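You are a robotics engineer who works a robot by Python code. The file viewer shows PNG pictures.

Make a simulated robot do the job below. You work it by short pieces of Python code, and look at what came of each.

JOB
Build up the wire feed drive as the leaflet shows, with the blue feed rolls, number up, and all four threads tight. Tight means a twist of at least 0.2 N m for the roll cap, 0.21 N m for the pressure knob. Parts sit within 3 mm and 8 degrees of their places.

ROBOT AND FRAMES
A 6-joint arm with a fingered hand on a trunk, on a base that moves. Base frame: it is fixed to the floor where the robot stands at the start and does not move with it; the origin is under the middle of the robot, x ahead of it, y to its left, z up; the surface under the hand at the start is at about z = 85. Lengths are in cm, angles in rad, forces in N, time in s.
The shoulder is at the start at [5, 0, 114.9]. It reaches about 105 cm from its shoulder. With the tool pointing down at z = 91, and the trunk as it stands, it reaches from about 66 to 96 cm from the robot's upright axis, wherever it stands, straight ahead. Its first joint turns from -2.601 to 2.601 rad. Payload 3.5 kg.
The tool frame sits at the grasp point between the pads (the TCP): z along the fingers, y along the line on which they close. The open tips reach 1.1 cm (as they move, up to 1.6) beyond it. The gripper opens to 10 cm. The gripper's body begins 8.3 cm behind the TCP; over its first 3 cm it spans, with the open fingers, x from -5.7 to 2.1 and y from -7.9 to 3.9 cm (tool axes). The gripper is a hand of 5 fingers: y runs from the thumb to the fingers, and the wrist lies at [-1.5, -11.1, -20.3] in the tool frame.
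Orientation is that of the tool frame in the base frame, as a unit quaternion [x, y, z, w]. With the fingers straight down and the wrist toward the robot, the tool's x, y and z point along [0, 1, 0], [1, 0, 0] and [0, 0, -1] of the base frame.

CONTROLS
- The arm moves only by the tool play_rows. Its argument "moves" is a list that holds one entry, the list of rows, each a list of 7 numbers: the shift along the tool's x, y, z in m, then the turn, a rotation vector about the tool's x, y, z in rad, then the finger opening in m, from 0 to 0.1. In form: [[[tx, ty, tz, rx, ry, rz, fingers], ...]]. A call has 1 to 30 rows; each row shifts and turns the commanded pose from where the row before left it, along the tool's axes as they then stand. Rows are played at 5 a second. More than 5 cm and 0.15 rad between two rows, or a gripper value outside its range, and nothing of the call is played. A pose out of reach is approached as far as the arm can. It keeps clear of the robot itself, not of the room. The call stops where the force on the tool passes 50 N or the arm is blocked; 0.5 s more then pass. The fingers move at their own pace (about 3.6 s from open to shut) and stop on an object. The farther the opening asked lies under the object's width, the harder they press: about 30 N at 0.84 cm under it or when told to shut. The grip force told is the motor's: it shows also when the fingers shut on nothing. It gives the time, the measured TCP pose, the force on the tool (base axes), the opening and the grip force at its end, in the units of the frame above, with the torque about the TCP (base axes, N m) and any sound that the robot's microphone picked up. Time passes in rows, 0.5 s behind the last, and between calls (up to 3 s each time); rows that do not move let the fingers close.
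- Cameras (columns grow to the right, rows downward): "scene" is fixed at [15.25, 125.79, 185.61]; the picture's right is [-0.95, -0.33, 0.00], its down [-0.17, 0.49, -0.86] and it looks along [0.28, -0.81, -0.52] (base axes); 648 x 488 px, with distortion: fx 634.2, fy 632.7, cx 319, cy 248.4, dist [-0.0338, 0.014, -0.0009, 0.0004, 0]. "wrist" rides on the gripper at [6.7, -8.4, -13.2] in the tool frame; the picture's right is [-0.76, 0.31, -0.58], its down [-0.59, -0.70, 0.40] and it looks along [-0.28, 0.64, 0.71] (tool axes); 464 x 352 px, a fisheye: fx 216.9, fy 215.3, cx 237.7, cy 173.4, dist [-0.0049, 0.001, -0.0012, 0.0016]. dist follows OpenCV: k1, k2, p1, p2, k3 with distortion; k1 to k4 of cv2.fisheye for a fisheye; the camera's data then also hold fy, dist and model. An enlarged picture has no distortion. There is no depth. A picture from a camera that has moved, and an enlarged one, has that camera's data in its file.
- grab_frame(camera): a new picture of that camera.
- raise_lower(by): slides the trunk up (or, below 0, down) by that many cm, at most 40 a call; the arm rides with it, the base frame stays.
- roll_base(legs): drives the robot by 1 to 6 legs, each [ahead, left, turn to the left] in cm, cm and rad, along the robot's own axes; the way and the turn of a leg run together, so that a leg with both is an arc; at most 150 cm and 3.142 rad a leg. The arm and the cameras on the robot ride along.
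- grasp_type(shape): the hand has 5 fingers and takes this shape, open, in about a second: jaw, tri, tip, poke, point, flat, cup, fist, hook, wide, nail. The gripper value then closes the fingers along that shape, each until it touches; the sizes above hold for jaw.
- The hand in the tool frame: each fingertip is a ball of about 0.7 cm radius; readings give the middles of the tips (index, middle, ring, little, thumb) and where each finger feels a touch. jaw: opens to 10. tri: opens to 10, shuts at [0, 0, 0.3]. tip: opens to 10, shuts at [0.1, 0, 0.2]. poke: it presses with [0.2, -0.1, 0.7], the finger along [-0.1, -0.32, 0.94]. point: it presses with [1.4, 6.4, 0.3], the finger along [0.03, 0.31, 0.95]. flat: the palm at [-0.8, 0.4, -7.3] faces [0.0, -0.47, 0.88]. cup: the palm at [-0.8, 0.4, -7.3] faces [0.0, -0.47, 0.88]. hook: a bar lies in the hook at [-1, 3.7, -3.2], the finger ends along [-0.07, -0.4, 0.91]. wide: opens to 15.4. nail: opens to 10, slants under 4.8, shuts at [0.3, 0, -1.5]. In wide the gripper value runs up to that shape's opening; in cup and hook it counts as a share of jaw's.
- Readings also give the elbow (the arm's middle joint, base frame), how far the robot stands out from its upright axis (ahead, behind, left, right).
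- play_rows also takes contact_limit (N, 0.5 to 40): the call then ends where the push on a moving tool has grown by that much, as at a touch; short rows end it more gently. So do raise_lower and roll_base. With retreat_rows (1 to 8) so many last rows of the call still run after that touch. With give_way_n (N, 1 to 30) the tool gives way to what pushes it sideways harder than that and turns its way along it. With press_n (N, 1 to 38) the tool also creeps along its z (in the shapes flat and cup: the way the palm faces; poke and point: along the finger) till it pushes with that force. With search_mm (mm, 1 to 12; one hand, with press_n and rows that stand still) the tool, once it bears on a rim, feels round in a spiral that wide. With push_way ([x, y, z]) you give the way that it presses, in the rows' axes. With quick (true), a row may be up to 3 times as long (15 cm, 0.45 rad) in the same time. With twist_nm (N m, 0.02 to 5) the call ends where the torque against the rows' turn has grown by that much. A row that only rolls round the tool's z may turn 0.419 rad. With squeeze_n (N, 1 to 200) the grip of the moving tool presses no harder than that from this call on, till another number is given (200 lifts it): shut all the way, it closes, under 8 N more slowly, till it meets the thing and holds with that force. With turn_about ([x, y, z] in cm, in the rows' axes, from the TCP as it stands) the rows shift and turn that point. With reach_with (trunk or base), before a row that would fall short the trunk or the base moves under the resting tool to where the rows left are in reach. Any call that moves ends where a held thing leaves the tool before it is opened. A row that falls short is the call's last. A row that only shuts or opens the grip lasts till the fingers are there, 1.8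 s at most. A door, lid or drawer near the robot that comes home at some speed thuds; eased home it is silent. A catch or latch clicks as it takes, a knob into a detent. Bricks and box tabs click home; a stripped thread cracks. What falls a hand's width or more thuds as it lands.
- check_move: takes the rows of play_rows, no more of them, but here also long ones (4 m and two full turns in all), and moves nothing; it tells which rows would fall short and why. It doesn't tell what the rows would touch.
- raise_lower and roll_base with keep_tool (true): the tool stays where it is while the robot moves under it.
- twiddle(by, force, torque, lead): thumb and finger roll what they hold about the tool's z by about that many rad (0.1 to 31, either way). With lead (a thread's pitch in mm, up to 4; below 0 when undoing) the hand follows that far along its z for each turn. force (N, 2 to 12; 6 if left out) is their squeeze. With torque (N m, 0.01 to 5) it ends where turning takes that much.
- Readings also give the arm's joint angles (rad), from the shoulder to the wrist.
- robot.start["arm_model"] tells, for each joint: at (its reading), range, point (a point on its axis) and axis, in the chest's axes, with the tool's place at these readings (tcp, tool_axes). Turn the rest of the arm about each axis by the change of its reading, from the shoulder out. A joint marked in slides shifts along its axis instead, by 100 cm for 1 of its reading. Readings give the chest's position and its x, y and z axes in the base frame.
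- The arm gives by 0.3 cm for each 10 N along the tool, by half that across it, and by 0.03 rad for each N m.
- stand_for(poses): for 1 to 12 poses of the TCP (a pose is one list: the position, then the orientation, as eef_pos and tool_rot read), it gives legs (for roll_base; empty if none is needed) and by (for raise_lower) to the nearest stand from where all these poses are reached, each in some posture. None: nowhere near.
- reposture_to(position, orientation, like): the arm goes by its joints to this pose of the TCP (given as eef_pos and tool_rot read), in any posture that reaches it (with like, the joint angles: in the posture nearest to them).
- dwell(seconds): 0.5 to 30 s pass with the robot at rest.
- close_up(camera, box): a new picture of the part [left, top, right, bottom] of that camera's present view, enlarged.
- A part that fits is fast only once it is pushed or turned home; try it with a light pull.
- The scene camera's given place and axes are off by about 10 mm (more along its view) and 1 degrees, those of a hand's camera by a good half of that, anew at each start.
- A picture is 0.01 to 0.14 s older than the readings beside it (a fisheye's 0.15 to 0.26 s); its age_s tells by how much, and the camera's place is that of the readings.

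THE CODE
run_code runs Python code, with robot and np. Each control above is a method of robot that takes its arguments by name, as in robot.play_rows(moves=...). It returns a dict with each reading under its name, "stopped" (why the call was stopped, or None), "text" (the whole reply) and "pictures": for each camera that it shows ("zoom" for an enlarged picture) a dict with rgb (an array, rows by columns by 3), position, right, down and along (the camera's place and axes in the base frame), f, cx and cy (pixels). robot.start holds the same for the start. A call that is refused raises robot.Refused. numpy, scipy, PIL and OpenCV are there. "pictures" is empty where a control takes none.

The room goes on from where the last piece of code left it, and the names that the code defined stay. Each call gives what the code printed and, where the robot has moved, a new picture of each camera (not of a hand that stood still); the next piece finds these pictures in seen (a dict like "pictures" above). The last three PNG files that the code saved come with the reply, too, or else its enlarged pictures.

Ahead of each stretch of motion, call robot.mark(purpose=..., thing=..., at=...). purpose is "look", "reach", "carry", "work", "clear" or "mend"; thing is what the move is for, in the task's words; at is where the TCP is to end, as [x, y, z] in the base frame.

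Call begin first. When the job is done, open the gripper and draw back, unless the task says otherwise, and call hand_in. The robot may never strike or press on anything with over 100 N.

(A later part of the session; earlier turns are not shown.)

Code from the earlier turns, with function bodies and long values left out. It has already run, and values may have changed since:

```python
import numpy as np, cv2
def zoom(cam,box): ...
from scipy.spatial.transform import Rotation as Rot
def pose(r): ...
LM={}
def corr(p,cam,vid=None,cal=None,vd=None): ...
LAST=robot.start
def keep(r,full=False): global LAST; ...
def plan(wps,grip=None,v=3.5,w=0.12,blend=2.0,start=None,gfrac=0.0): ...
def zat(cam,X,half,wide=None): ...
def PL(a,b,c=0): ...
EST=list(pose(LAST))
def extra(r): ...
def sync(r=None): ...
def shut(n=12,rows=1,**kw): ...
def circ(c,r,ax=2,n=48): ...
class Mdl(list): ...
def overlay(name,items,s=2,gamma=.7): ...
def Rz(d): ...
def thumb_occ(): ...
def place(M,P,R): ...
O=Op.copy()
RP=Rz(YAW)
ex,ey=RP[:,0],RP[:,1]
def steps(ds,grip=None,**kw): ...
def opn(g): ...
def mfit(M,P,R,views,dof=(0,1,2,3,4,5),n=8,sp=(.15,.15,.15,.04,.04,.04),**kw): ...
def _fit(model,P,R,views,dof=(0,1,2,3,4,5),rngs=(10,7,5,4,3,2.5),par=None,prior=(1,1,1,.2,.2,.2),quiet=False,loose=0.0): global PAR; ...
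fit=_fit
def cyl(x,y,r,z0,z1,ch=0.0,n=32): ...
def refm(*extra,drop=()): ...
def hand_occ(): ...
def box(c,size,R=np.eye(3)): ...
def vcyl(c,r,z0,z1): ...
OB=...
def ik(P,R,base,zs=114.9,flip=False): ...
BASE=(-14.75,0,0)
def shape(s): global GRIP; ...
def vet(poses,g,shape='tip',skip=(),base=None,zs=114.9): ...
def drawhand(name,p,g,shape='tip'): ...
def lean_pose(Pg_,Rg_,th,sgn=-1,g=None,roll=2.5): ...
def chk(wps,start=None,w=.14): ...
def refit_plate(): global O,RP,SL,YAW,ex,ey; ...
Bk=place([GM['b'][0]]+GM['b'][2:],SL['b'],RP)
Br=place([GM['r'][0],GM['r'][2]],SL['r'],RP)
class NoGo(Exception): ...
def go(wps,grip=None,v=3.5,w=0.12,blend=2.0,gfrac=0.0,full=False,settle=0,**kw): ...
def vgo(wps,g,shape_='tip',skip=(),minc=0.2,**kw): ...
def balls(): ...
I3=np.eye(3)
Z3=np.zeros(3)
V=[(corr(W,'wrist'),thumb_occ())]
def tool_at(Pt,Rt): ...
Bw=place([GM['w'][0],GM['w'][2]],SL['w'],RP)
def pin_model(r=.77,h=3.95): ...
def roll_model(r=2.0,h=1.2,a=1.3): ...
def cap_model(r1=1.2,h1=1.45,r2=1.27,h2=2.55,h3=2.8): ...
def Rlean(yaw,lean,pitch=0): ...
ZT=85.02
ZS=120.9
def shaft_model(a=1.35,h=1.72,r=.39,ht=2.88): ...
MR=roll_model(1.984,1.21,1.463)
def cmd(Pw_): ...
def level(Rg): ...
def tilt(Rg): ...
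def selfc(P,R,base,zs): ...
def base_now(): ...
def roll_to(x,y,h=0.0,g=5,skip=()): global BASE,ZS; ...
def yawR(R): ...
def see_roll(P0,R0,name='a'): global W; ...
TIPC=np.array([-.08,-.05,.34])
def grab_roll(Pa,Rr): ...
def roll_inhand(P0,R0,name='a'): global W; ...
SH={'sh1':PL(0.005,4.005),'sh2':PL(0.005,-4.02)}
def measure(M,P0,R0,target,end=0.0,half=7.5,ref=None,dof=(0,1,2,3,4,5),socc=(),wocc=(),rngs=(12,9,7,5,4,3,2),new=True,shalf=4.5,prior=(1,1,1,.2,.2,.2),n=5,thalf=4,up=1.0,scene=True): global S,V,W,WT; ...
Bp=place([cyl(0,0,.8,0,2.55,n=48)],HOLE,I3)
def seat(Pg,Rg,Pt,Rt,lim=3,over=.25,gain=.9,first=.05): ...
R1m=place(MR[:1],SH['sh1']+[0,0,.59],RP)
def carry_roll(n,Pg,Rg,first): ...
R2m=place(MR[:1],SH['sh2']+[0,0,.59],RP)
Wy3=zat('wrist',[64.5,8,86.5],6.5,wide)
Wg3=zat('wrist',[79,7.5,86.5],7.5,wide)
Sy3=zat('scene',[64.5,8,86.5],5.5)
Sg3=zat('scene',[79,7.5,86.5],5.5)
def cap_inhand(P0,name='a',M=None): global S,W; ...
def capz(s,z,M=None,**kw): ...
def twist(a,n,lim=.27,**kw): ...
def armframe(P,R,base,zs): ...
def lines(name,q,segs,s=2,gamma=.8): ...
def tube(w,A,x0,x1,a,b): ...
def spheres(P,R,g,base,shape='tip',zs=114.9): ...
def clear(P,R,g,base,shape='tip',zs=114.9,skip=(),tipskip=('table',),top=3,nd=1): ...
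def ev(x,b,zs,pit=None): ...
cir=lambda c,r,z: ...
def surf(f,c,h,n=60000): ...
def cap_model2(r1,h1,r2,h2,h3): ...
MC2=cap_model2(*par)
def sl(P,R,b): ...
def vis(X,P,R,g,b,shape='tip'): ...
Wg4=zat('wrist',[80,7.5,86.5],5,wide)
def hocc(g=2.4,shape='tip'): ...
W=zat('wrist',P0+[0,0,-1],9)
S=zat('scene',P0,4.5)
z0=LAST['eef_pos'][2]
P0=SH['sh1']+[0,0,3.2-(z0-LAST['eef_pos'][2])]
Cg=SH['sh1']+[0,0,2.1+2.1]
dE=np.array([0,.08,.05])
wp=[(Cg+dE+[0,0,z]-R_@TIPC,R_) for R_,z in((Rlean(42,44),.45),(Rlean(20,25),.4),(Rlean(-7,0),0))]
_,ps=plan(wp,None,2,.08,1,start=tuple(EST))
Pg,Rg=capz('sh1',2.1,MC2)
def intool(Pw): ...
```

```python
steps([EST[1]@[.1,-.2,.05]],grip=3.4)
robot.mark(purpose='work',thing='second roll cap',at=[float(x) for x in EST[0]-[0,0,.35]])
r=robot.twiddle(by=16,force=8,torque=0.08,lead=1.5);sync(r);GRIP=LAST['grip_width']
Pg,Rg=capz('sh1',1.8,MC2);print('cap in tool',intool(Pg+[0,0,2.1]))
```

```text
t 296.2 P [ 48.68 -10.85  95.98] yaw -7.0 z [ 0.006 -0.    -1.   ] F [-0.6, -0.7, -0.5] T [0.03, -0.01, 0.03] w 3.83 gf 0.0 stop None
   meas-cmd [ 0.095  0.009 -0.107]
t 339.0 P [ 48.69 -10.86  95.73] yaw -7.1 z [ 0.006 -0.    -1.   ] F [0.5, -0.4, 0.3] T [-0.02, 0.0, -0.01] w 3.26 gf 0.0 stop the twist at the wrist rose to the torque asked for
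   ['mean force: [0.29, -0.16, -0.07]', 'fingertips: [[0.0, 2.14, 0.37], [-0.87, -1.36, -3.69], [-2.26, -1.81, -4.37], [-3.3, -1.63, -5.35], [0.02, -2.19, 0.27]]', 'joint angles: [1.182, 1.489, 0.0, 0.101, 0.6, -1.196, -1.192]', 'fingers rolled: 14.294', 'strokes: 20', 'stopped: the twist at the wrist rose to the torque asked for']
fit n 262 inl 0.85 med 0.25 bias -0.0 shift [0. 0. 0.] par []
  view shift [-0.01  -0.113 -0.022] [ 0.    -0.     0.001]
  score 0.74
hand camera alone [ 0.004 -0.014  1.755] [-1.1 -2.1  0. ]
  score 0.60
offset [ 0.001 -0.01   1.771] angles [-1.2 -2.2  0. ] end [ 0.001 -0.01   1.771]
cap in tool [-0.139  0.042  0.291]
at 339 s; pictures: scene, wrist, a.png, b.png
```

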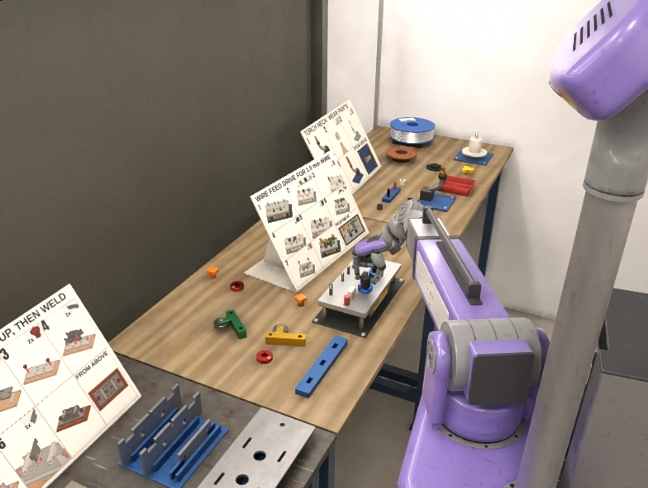

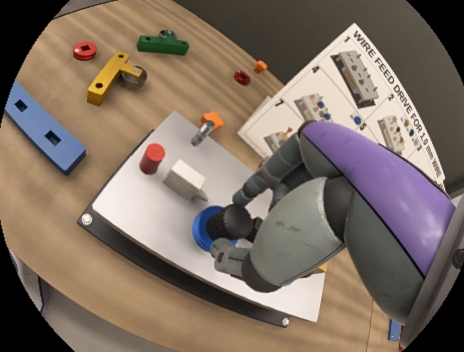

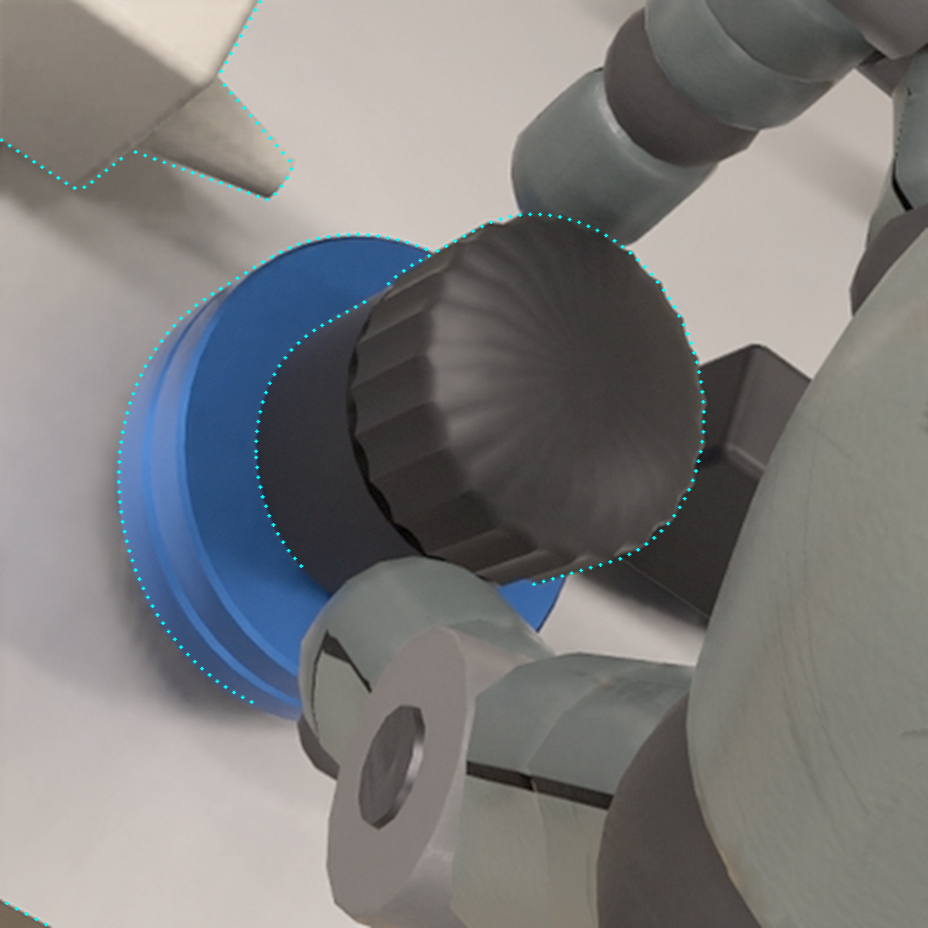

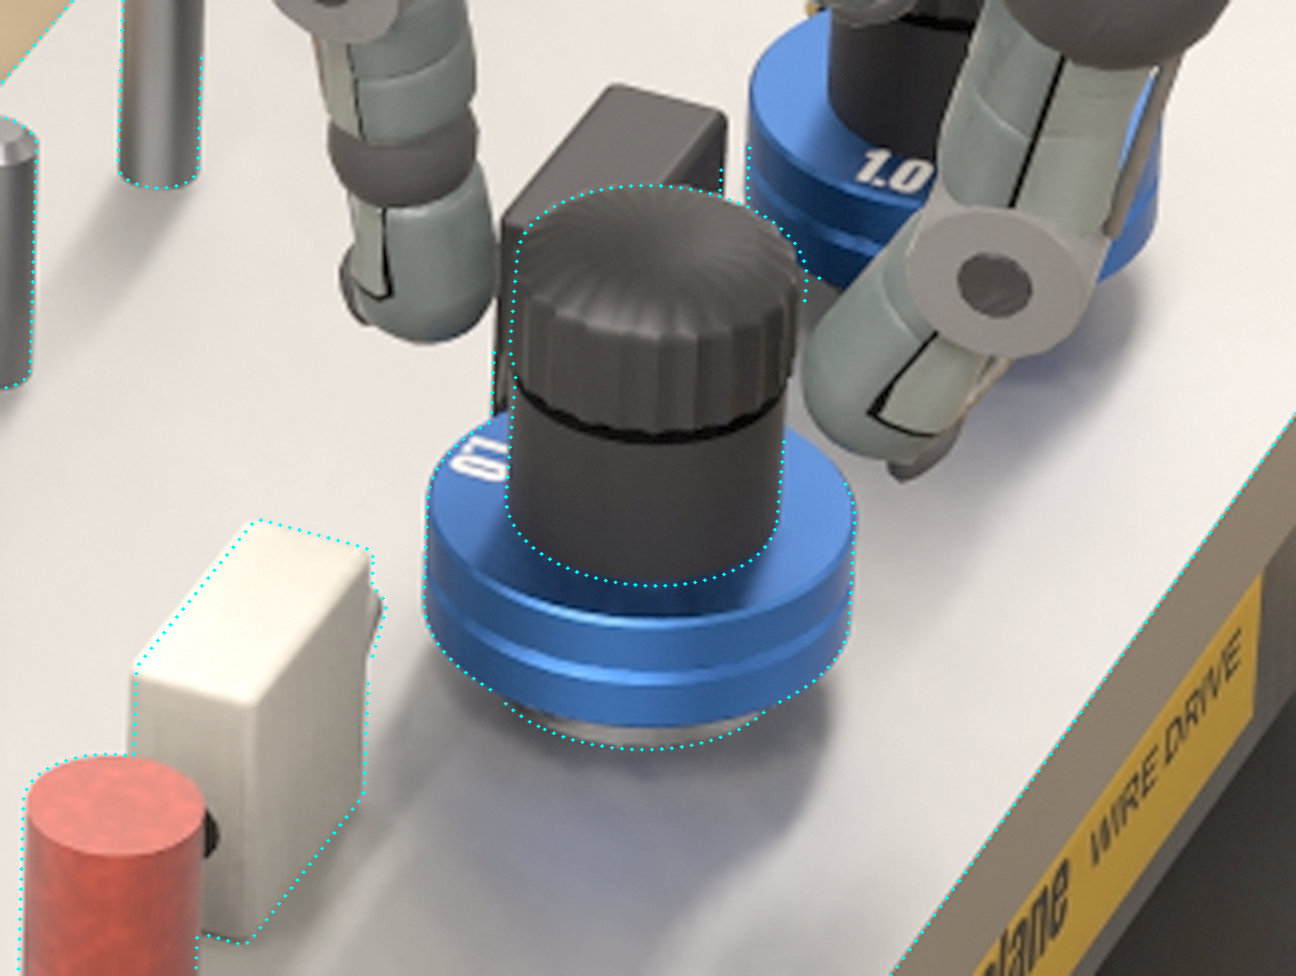

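```python
shut(25,rows=2)
twist(.035,20,.27)
for i in range(1):
    r=robot.dwell(seconds=0.5);keep(r);extra(r)
```

```text
t 340.6 P [ 48.71 -10.88  95.71] yaw -7.1 z [ 0.006 -0.    -1.   ] F [0.1, -0.1, -0.4] T [-0.01, -0.05, -0.07] w 1.84 gf 24.8 stop None
   meas-cmd [ 0.02 -0.02 -0.02]
   ['mean force: [-0.09, -0.26, 0.05]', 'fingertips: [[-0.05, 1.75, 0.26], [-0.82, -1.55, -4.32], [-2.25, -1.89, -5.01], [-3.08, -1.74, -5.96], [0.11, -1.67, 0.15]]', 'touch: [[0.07, 1.36, 0.25], -, -, -, [0.04, -1.35, 0.18]]', 'joint angles: [1.182, 1.489, 0.0, 0.101, 0.602, -1.194, -1.192]', "joints allow a turn about the tool's z of: [3.142, -1.396]"]
t 344.1 P [ 48.82 -10.77  95.71] yaw -28.6 z [ 0.006  0.001 -1.   ] F [1.9, -1.1, -0.7] T [0.02, -0.05, 0.26] w 1.58 gf 25.0 stop stopped in row 12: the torque grew by the amount asked; the commanded pose is now the measured one
   meas-cmd [ 0.128  0.092 -0.018]
   ['fingertips: [[0.18, 1.7, 0.38], [-0.83, -1.52, -4.95], [-2.31, -1.82, -5.48], [-3.22, -1.67, -6.26], [-0.45, -1.67, 0.25]]', 'touch: [[0.1, 1.34, 0.42], -, -, -, [-0.34, -1.18, 0.13]]', 'joint angles: [1.138, 1.484, 0.0, 0.066, 0.449, -0.979, -0.785]', "joints allow a turn about the tool's z of: [2.793, -1.92]", 'stopped in row 12: the torque grew by the amount asked; the commanded pose is now the measured one']
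t 344.6 P [ 48.8  -10.8   95.71] yaw -28.6 z [ 0.006  0.001 -1.   ] F [1.3, -3.3, -0.5] T [-0.05, -0.05, 0.28] w 1.59 gf 25.4 stop None
   ['mean force: [1.59, -2.06, -0.1]', 'fingertips: [[0.18, 1.7, 0.38], [-0.83, -1.52, -4.95], [-2.31, -1.82, -5.48], [-3.22, -1.67, -6.26], [-0.35, -1.7, 0.27]]', 'touch: [[0.14, 1.2, 0.45], -, -, -, [-0.12, -1.17, 0.26]]', 'joint angles: [1.138, 1.484, 0.0, 0.066, 0.449, -0.979, -0.787]']
at 345 s; pictures: scene, wrist
```

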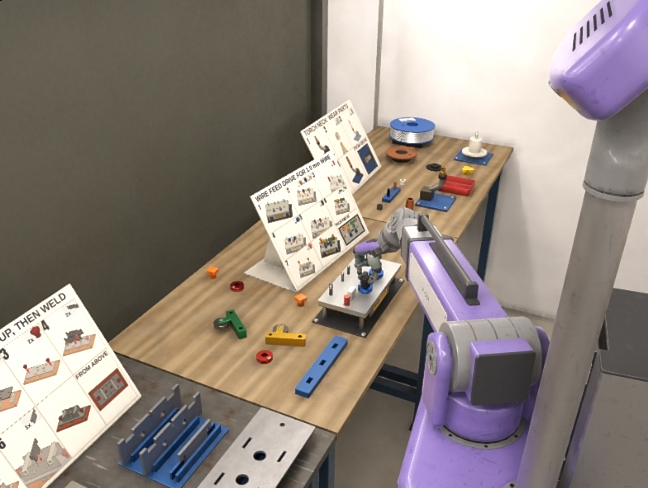

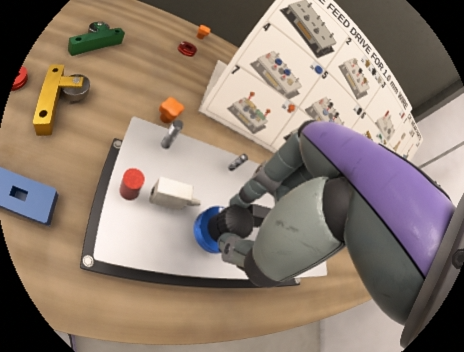

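```python
robot.mark(purpose='clear',thing='second roll cap',at=[float(x) for x in EST[0]+[0,0,5]])
opn(4.0)
OB['capA']=vcyl(SH['sh1'],1.35,O[2]+1.8,O[2]+4.75);OB['capB']=vcyl(SH['sh2'],1.35,O[2]+1.8,O[2]+4.75)
C1m=place(MC2,SH['sh1']+[0,0,1.78],RP);C2m=place(MC2,SH['sh2']+[0,0,1.78],RP);REF=refm(Bk,Br,Bw,Bp,R1m,R2m,C1m,C2m,drop=(0,1,2,3))
print(MR.flat,MR.inner,[m.shape for m in MR])
overlay('a.png',[(Wy3,[]),(Wg3,[])],gamma=.8);overlay('b.png',[(Sy3,[])],gamma=.8)
overlay('c.png',[(zoom('scene',[312,212,372,257]),[])],gamma=1)
```

```text
t 346.4 P [ 48.77 -10.67  95.65] yaw -29.1 z [ 0.005 -0.001 -1.   ] F [0.6, -0.6, 0.1] T [0.03, 0.02, 0.01] w 3.95 gf 0.1 stop None
   meas-cmd [-0.05  0.1  -0.06]
(1,) (1,) [(256, 3), (4, 3)]
at 346 s; pictures: scene, wrist, a.png, b.png, c.png
```

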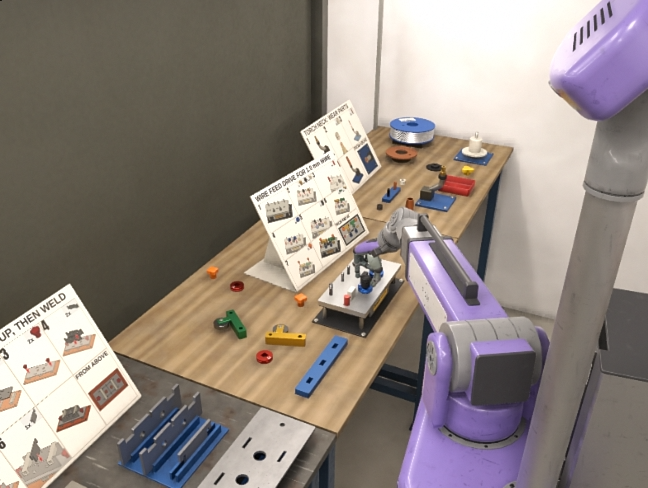

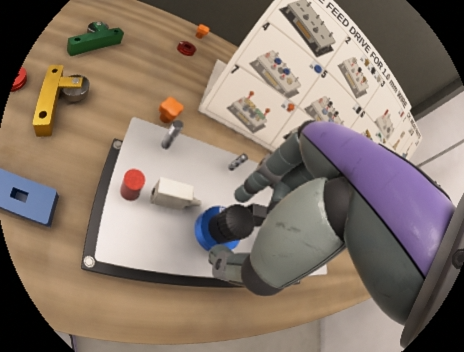

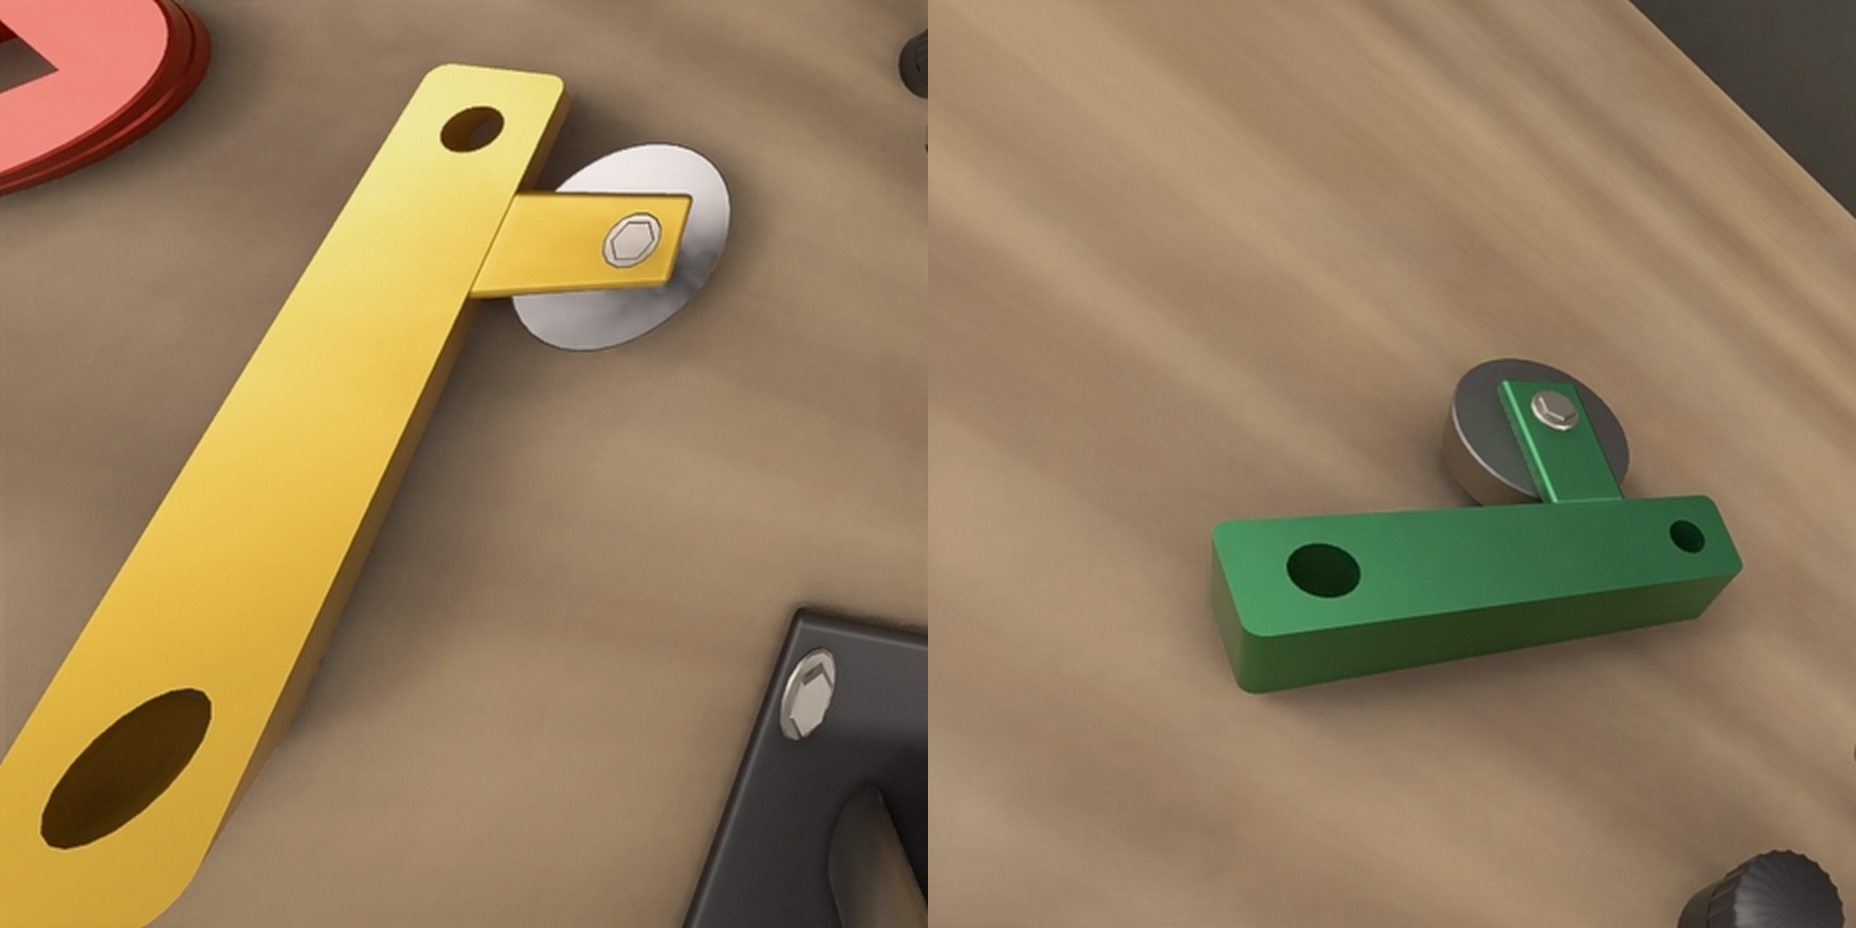

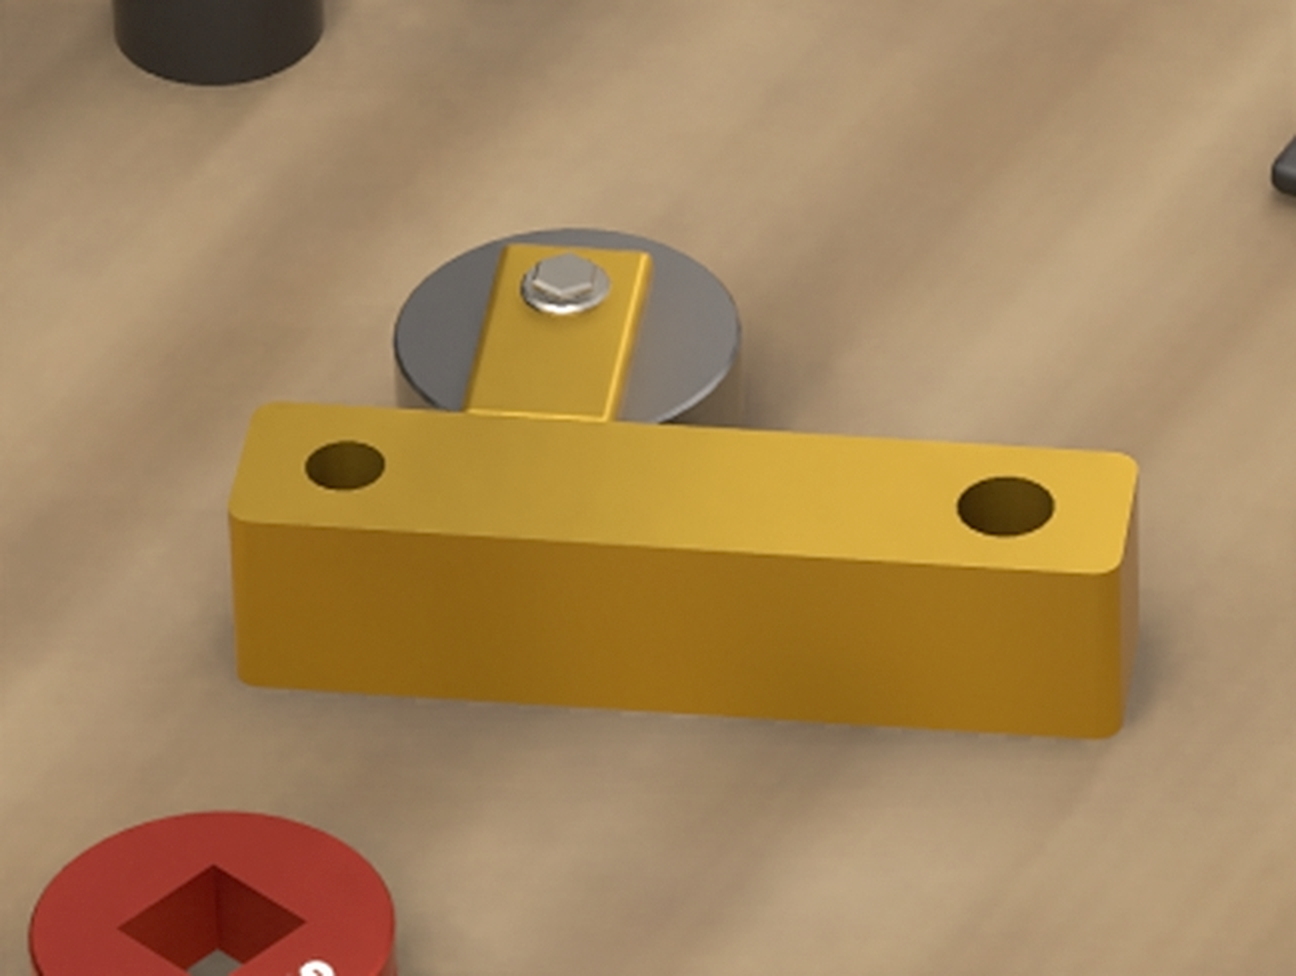

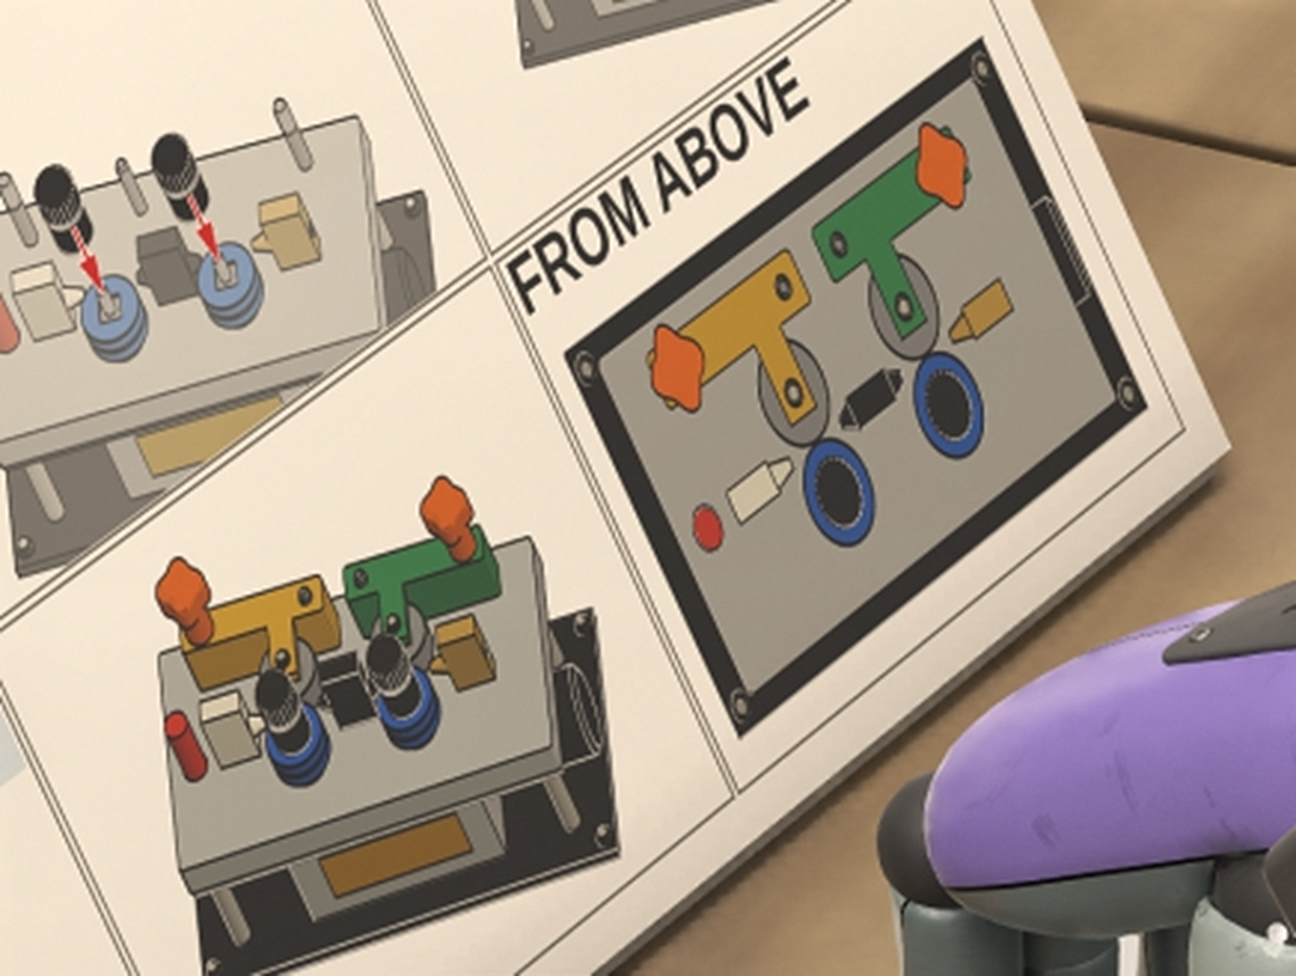

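```python
def arm_model(s,w=1.1,e1=1.2,e2=1.5,h=2.4,r1=.45,r2=.55,rr=1.95,z0=.6,z1=1.8,rx=3.5,tw=.8,te=4.2):
    c=.3;a=np.linspace(0,np.pi/2,6)
    bar=np.array([[sx*(w-c+c*np.cos(t)),sy*(3.75+(e2 if sy>0 else e1)-c+c*np.sin(t)),z] for sx in(-1,1) for sy in(-1,1) for t in a for z in(0,h)])
    tab=np.array([[x,-1.75+y,z] for x in(-w+.1,-te) for y in(-tw,tw) for z in(h-.4,h-.02)])
    M=Mdl([m*[1,s,1] for m in (bar,tab,cyl(-rx,-1.75,rr,z0,z1,n=48),circ([0,-3.75,h],r1,n=24),circ([0,3.75,h],r2,n=24))]);M.flat=(3,4);M.inner=(3,4);return M
def armpose(h1,h2,s):
    d=(h2-h1)*s;return np.array([*((h1+h2)/2)[:2],ZT]),Rz(np.degrees(np.arctan2(d[1],d[0]))-90)
Py,Ry=armpose(LM['yh1'],LM['yh2'],1);Pgr,Rgr=armpose(LM['gh1'],LM['gh2'],-1)
AP=np.array([1.1,1.2,1.5,2.4,.45,.55,1.95,.6,1.8,3.5,.8,4.2])
Py,Ry=fit(lambda *p:arm_model(1,*p),Py,Ry,[(corr(Wy3,'wrist'),[]),(corr(Sy3,'scene'),[])],dof=(0,1,5),par=AP,loose=.2,rngs=(10,7,5,4,3,2));APy=PAR.copy()
Pgr,Rgr=fit(lambda *p:arm_model(-1,*p),Pgr,Rgr,[(corr(Wg3,'wrist'),[]),(corr(Sg3,'scene'),[])],dof=(0,1,5),par=AP,loose=.2,rngs=(10,7,5,4,3,2));APg=PAR.copy()
P_,R_=fit(lambda *p:arm_model(-1,*p),Pgr,Rgr,[(corr(Wg4,'wrist'),[]),(corr(Sg3,'scene'),[])],dof=(0,1,5),par=APg,loose=.2,rngs=(10,7,5,4,3,2))
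print(Py,yawR(Ry),Pgr,yawR(Rgr))
overlay('a.png',[(corr(Wy3,'wrist'),[(arm_model(1,*APy),Py,Ry,[])]),(corr(Wg3,'wrist'),[(arm_model(-1,*APg),Pgr,Rgr,[])])]);overlay('b.png',[(corr(Sg3,'scene'),[(arm_model(-1,*APg),Pgr,Rgr,[])])])
```

```text
fit n 609 inl 0.96 med 0.23 bias 0.0 shift [-0.059  0.133  0.009] par [1.099 1.192 1.399 2.35  0.448 0.55  1.962 0.6   1.781 3.441 0.869 4.2  ]
fit n 485 inl 0.99 med 0.22 bias -0.0 shift [-0.073  0.09   0.037] par [1.097 1.174 1.384 2.356 0.445 0.546 1.984 0.618 1.759 3.428 0.803 4.2  ]
fit n 488 inl 0.98 med 0.23 bias 0.0 shift [ 0.019 -0.205  0.029] par [1.098 1.177 1.393 2.346 0.444 0.545 1.987 0.612 1.747 3.427 0.803 4.2  ]
[63.843  8.728 85.02 ] 103.55758497994648 [78.316  7.044 85.02 ] -134.65055999084618
at 346 s; pictures: a.png, b.png
```

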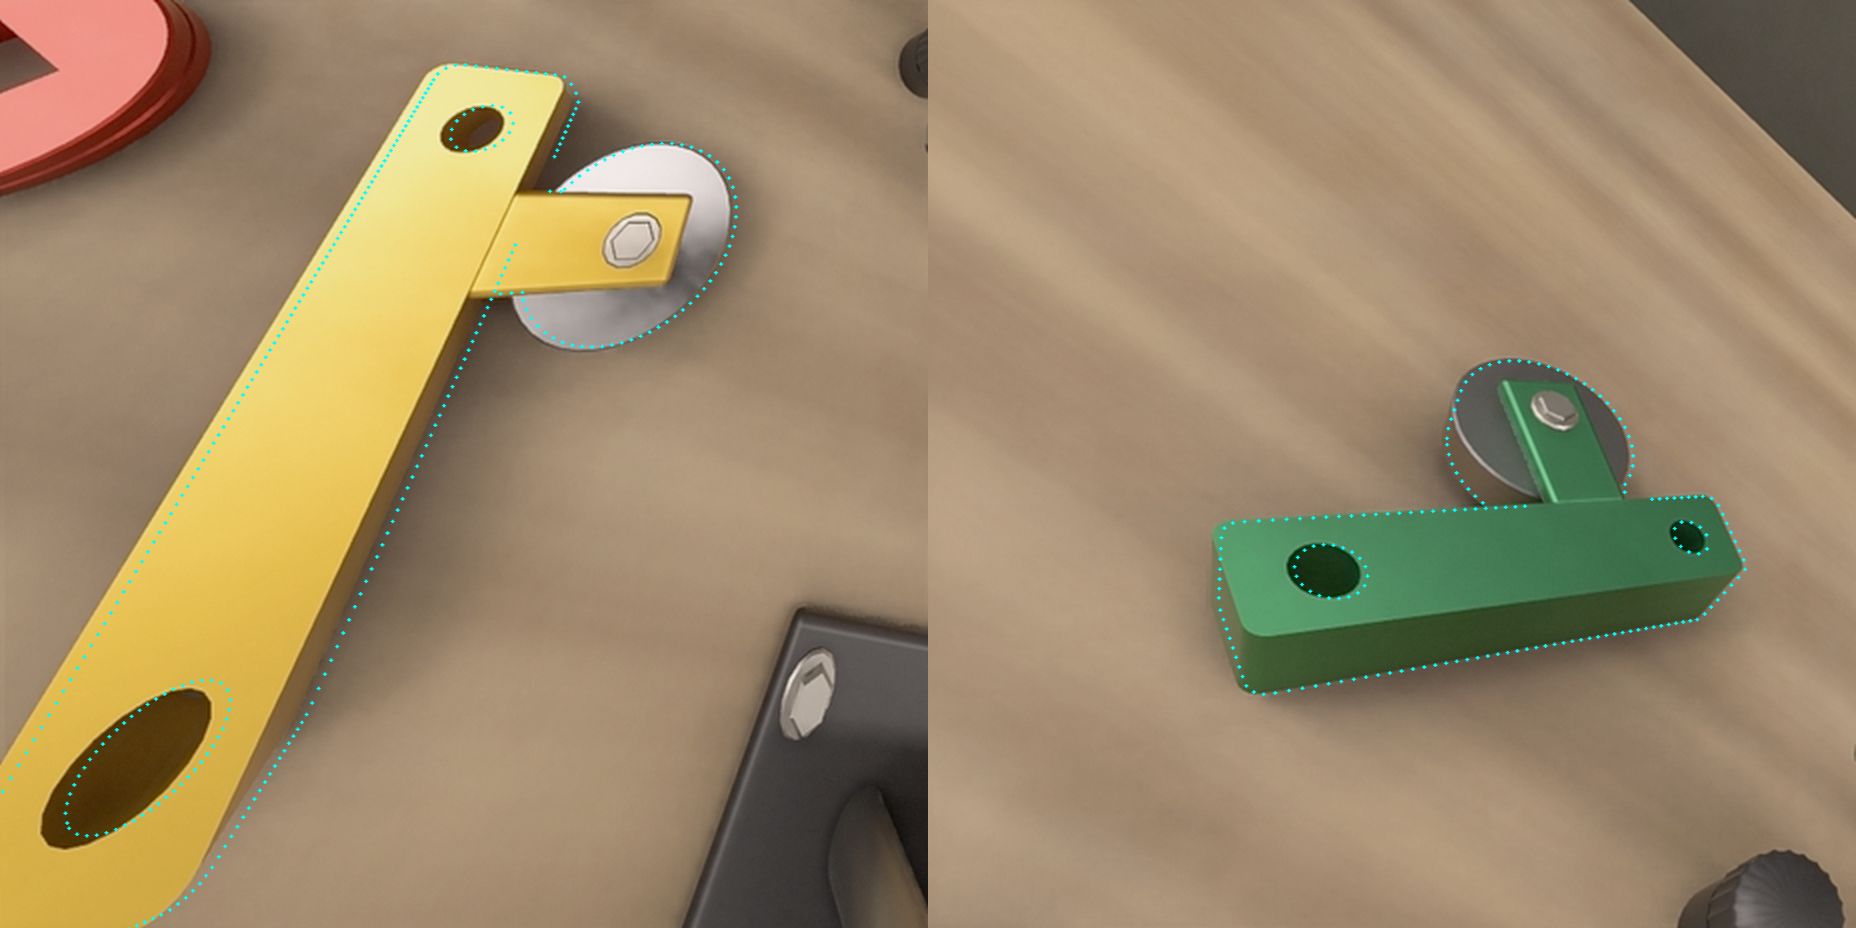

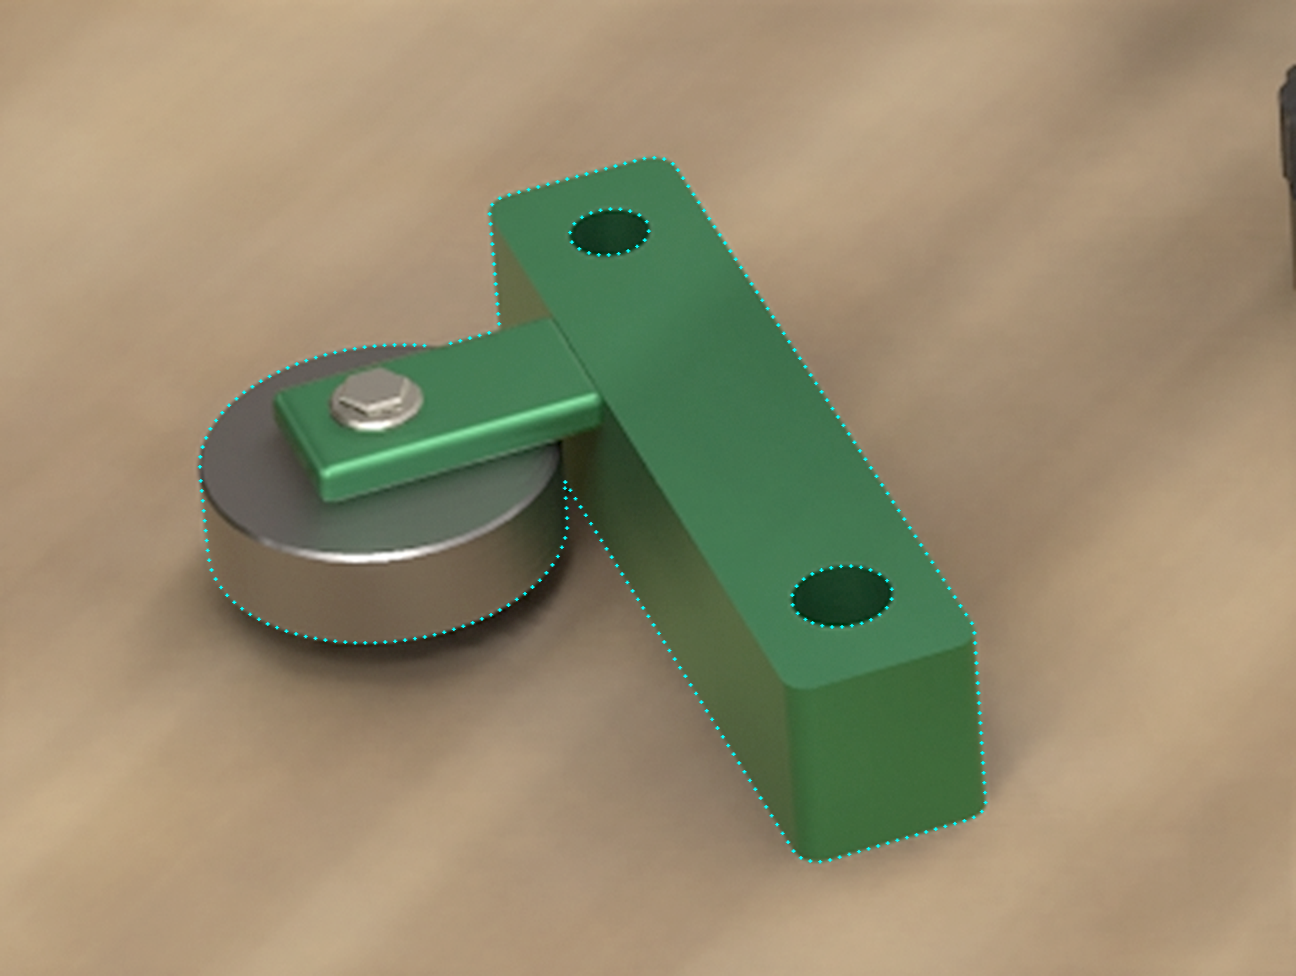

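```python
AP=np.array([1.098,1.185,1.395,2.352,.447,.548,1.985,.612,1.765,3.43,.803,4.2]);MY,MG=arm_model(1,*AP),arm_model(-1,*AP)
TY,TG=PL(7.497,5.754,0),PL(7.497,-5.754,0)
def armgrip(P,R,s,flip,lean,y=.85,z=1.55):
    Rt=R@Rlean(180*flip,lean);return P+R@[0,y*s,z]-Rt@TIPC,Rt
for b in (BASE,(9,46,0),(10,49,0)):
  for lean in (0,-5,-10,-15):
    Pp,Rp=armgrip(Py,Ry,1,1,lean);Pq,Rq=armgrip(TY,RP,1,1,lean)
    print(b,lean,'pick',ik(Pp,Rp,b,ZS)[0][2].round(3),ik(Pp+[0,0,10],Rp,b,ZS)[0][2].round(3),'place',[ik(Pq+[0,0,z],Rq,b,ZS)[0][4].round(3) for z in(0,3.8,6)],clear(Pq,Rq,3.2,b,'tip',ZS,top=2),[vis(PL(7.5+x,y,3.8),Pq+[0,0,3.8],Rq,2,b)[0] for x,y in((0,1),(-3.4,4),(0,9.5),(0,10.7))])
```

```text
(9.97, 42.51, 0.008) 0 pick 0.038 0.021 place [np.float64(-1.983), np.float64(-2.03), np.float64(-2.057)] [(0.9, 'plate', 'ttip'), (1.3, 'st1', 'ring')] [np.float64(-0.6), np.float64(0.1), np.float64(3.3), np.float64(4.0)]
(9.97, 42.51, 0.008) -5 pick 0.026 0.008 place [np.float64(-1.943), np.float64(-1.989), np.float64(-2.016)] [(0.9, 'plate', 'ttip'), (1.0, 'st1', 'ring')] [np.float64(-0.9), np.float64(-0.6), np.float64(2.7), np.float64(3.4)]
(9.97, 42.51, 0.008) -10 pick 0.014 -0.004 place [np.float64(-1.904), np.float64(-1.95), np.float64(-1.977)] [(0.8, 'st1', 'ring'), (0.9, 'plate', 'ttip')] [np.float64(-1.6), np.float64(-1.1), np.float64(2.1), np.float64(2.8)]
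(9.97, 42.51, 0.008) -15 pick 0.004 -0.016 place [np.float64(-1.868), np.float64(-1.913), np.float64(-1.939)] [(0.5, 'st1', 'ring'), (0.9, 'plate', 'ttip')] [np.float64(-1.7), np.float64(-2.0), np.float64(1.6), np.float64(2.3)]
(9, 46, 0) 0 pick 0.062 0.047 place [np.float64(-1.977), np.float64(-2.022), np.float64(-2.048)] [(0.9, 'plate', 'ttip'), (1.3, 'st1', 'ring')] [np.float64(-0.8), np.float64(-0.6), np.float64(3.3), np.float64(4.0)]
(9, 46, 0) -5 pick 0.051 0.034 place [np.float64(-1.935), np.float64(-1.98), np.float64(-2.005)] [(0.9, 'plate', 'ttip'), (1.0, 'st1', 'ring')] [np.float64(-1.5), np.float64(-1.1), np.float64(2.7), np.float64(3.3)]
(9, 46, 0) -10 pick 0.04 0.022 place [np.float64(-1.896), np.float64(-1.939), np.float64(-1.965)] [(0.8, 'st1', 'ring'), (0.9, 'plate', 'ttip')] [np.float64(-1.8), np.float64(-2.0), np.float64(1.9), np.float64(2.5)]
(9, 46, 0) -15 pick 0.03 0.011 place [np.float64(-1.858), np.float64(-1.901), np.float64(-1.926)] [(0.5, 'st1', 'ring'), (0.9, 'plate', 'ttip')] [np.float64(-1.5), np.float64(-1.3), np.float64(1.1), np.float64(1.7)]
(10, 49, 0) 0 pick 0.07 0.054 place [np.float64(-1.964), np.float64(-2.007), np.float64(-2.032)] [(0.9, 'plate', 'ttip'), (1.3, 'st1', 'ring')] [np.float64(-1.7), np.float64(-1.6), np.float64(2.4), np.float64(3.0)]
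(10, 49, 0) -5 pick 0.059 0.043 place [np.float64(-1.92), np.float64(-1.963), np.float64(-1.988)] [(0.9, 'plate', 'ttip'), (1.0, 'st1', 'ring')] [np.float64(-1.7), np.float64(-1.8), np.float64(1.7), np.float64(2.3)]
(10, 49, 0) -10 pick 0.049 0.032 place [np.float64(-1.878), np.float64(-1.921), np.float64(-1.946)] [(0.8, 'st1', 'ring'), (0.9, 'plate', 'ttip')] [np.float64(-1.8), np.float64(-1.6), np.float64(0.9), np.float64(1.5)]
(10, 49, 0) -15 pick 0.04 0.021 place [np.float64(-1.839), np.float64(-1.881), np.float64(-1.905)] [(0.5, 'st1', 'ring'), (0.9, 'plate', 'ttip')] [np.float64(-1.7), np.float64(-2.1), np.float64(0.1), np.float64(0.7)]
at 346 s; pictures: none, as the robot has not moved
```

```python
def obarm(n,M,P,R,s):
    OB[n]=box(P+R@[0,.1*s,1.18],[2.2,10.1,2.36],R);OB[n+'r']=vcyl(P+R@[-3.43,-1.75*s,0],2.0,P[2]+.6,P[2]+1.77);OB[n+'t']=box(P+R@[-2.65,-1.75*s,2.3],[3.1,1.6,.7],R)
for k in('ybolt','gbolt'): OB.pop(k,None)
obarm('yarm',MY,Py,Ry,1);obarm('garm',MG,Pgr,Rgr,-1)
Pp,Rp=armgrip(Py,Ry,1,1,-8);print(clear(Pp,Rp,3.2,BASE,'tip',ZS))
robot.mark(purpose='reach',thing='yellow pressure arm',at=[float(x) for x in Pp])
vgo([(EST[0]+[0,0,4],None),(np.array([60,-7.5,99.5]),Rlean(-60,-3)),(Pp+[.5,-2,5.5],Rp),(Pp+[0,0,2.4],Rp)],4,skip=('capA','sh1'),grip=3.4,gfrac=.4,blend=1.5,settle=3,full=True)
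def see_arm(M,P0,R0,dof=(0,1,2,5),g=3.4,half=7.5,sc=True,rngs=(12,9,7,5,3,2)):
    global W,S
    W=zat('wrist',P0+R0@[-1,0,1.5],half);oc=hocc(g)+thumb_occ()+hand_occ()[1:]
    P_,R_=mfit(M,P0,R0,[(corr(W,'wrist'),oc)],dof=dof,prior=(.5,.5,.3,.1,.1,.05),sp=(.15,.15,.05,.02,.02,.01),n=5,rngs=rngs)
    Pm,Rm=pose(LAST);print('seen',P_-P0,'rot',Rot.from_matrix(R0.T@R_).as_rotvec(degrees=True),'pinch in part',R_.T@(Pm+Rm@TIPC-P_))
    overlay('a.png',[(corr(W,'wrist'),[(M,P_,R_,oc),(balls(),Z3,I3,[])])],gamma=.7)
    if sc: S=zat('scene',P0+[0,0,1.5],6);overlay('b.png',[(corr(S,'scene'),[(M,P_,R_,[])])])
    return P_,R_
Pa,Ra=see_arm(MY,Py,Ry)
```

```text
[(-0.0, 'yarmr', 'itip'), (0.4, 'yarm', 'ttip'), (1.0, 'yarmt', 'itip')]
q min [ 0.54  1.33  0.01 -0.5  -1.03 -0.77] max [ 1.14  1.55  0.07  0.44 -0.84  1.1 ] step [0.07 0.04 0.02 0.13 0.05 0.24] ok True
clear [(1.4, 'yarmt', 'itip', 12), (1.5, 'yarm', 'ttip', 12), (1.6, 'yarmr', 'itip', 12), (1.9, 'gblack', 'itip', 0)] 13 rows
t 350.3 P [62.83  8.5  89.3 ] yaw -76.9 z [ 0.133  0.027 -0.991] F [-0.1, -0.4, 0.0] T [0.0, 0.0, 0.0] w 3.67 gf 0.0 stop None
   meas-cmd [-0.23   0.013 -0.018]
   ['mean force: [-0.04, 0.29, -0.36]', 'fingertips: [[0.05, 2.38, 0.41], [-0.91, -1.19, -3.2], [-2.25, -1.64, -4.09], [-3.27, -1.58, -4.88], [0.0, -2.56, 0.27]]', 'joint angles: [0.539, 1.333, 0.0, 0.012, -0.506, -0.84, 1.101]', "joints allow a turn about the tool's z of: [2.269, -0.175]"]
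  score 0.85
seen [-0.028  0.154 -0.088] rot [0.    0.    0.037] pinch in part [-0.091  1.081  4.02 ]
at 350 s; pictures: scene, wrist, a.png, b.png
```

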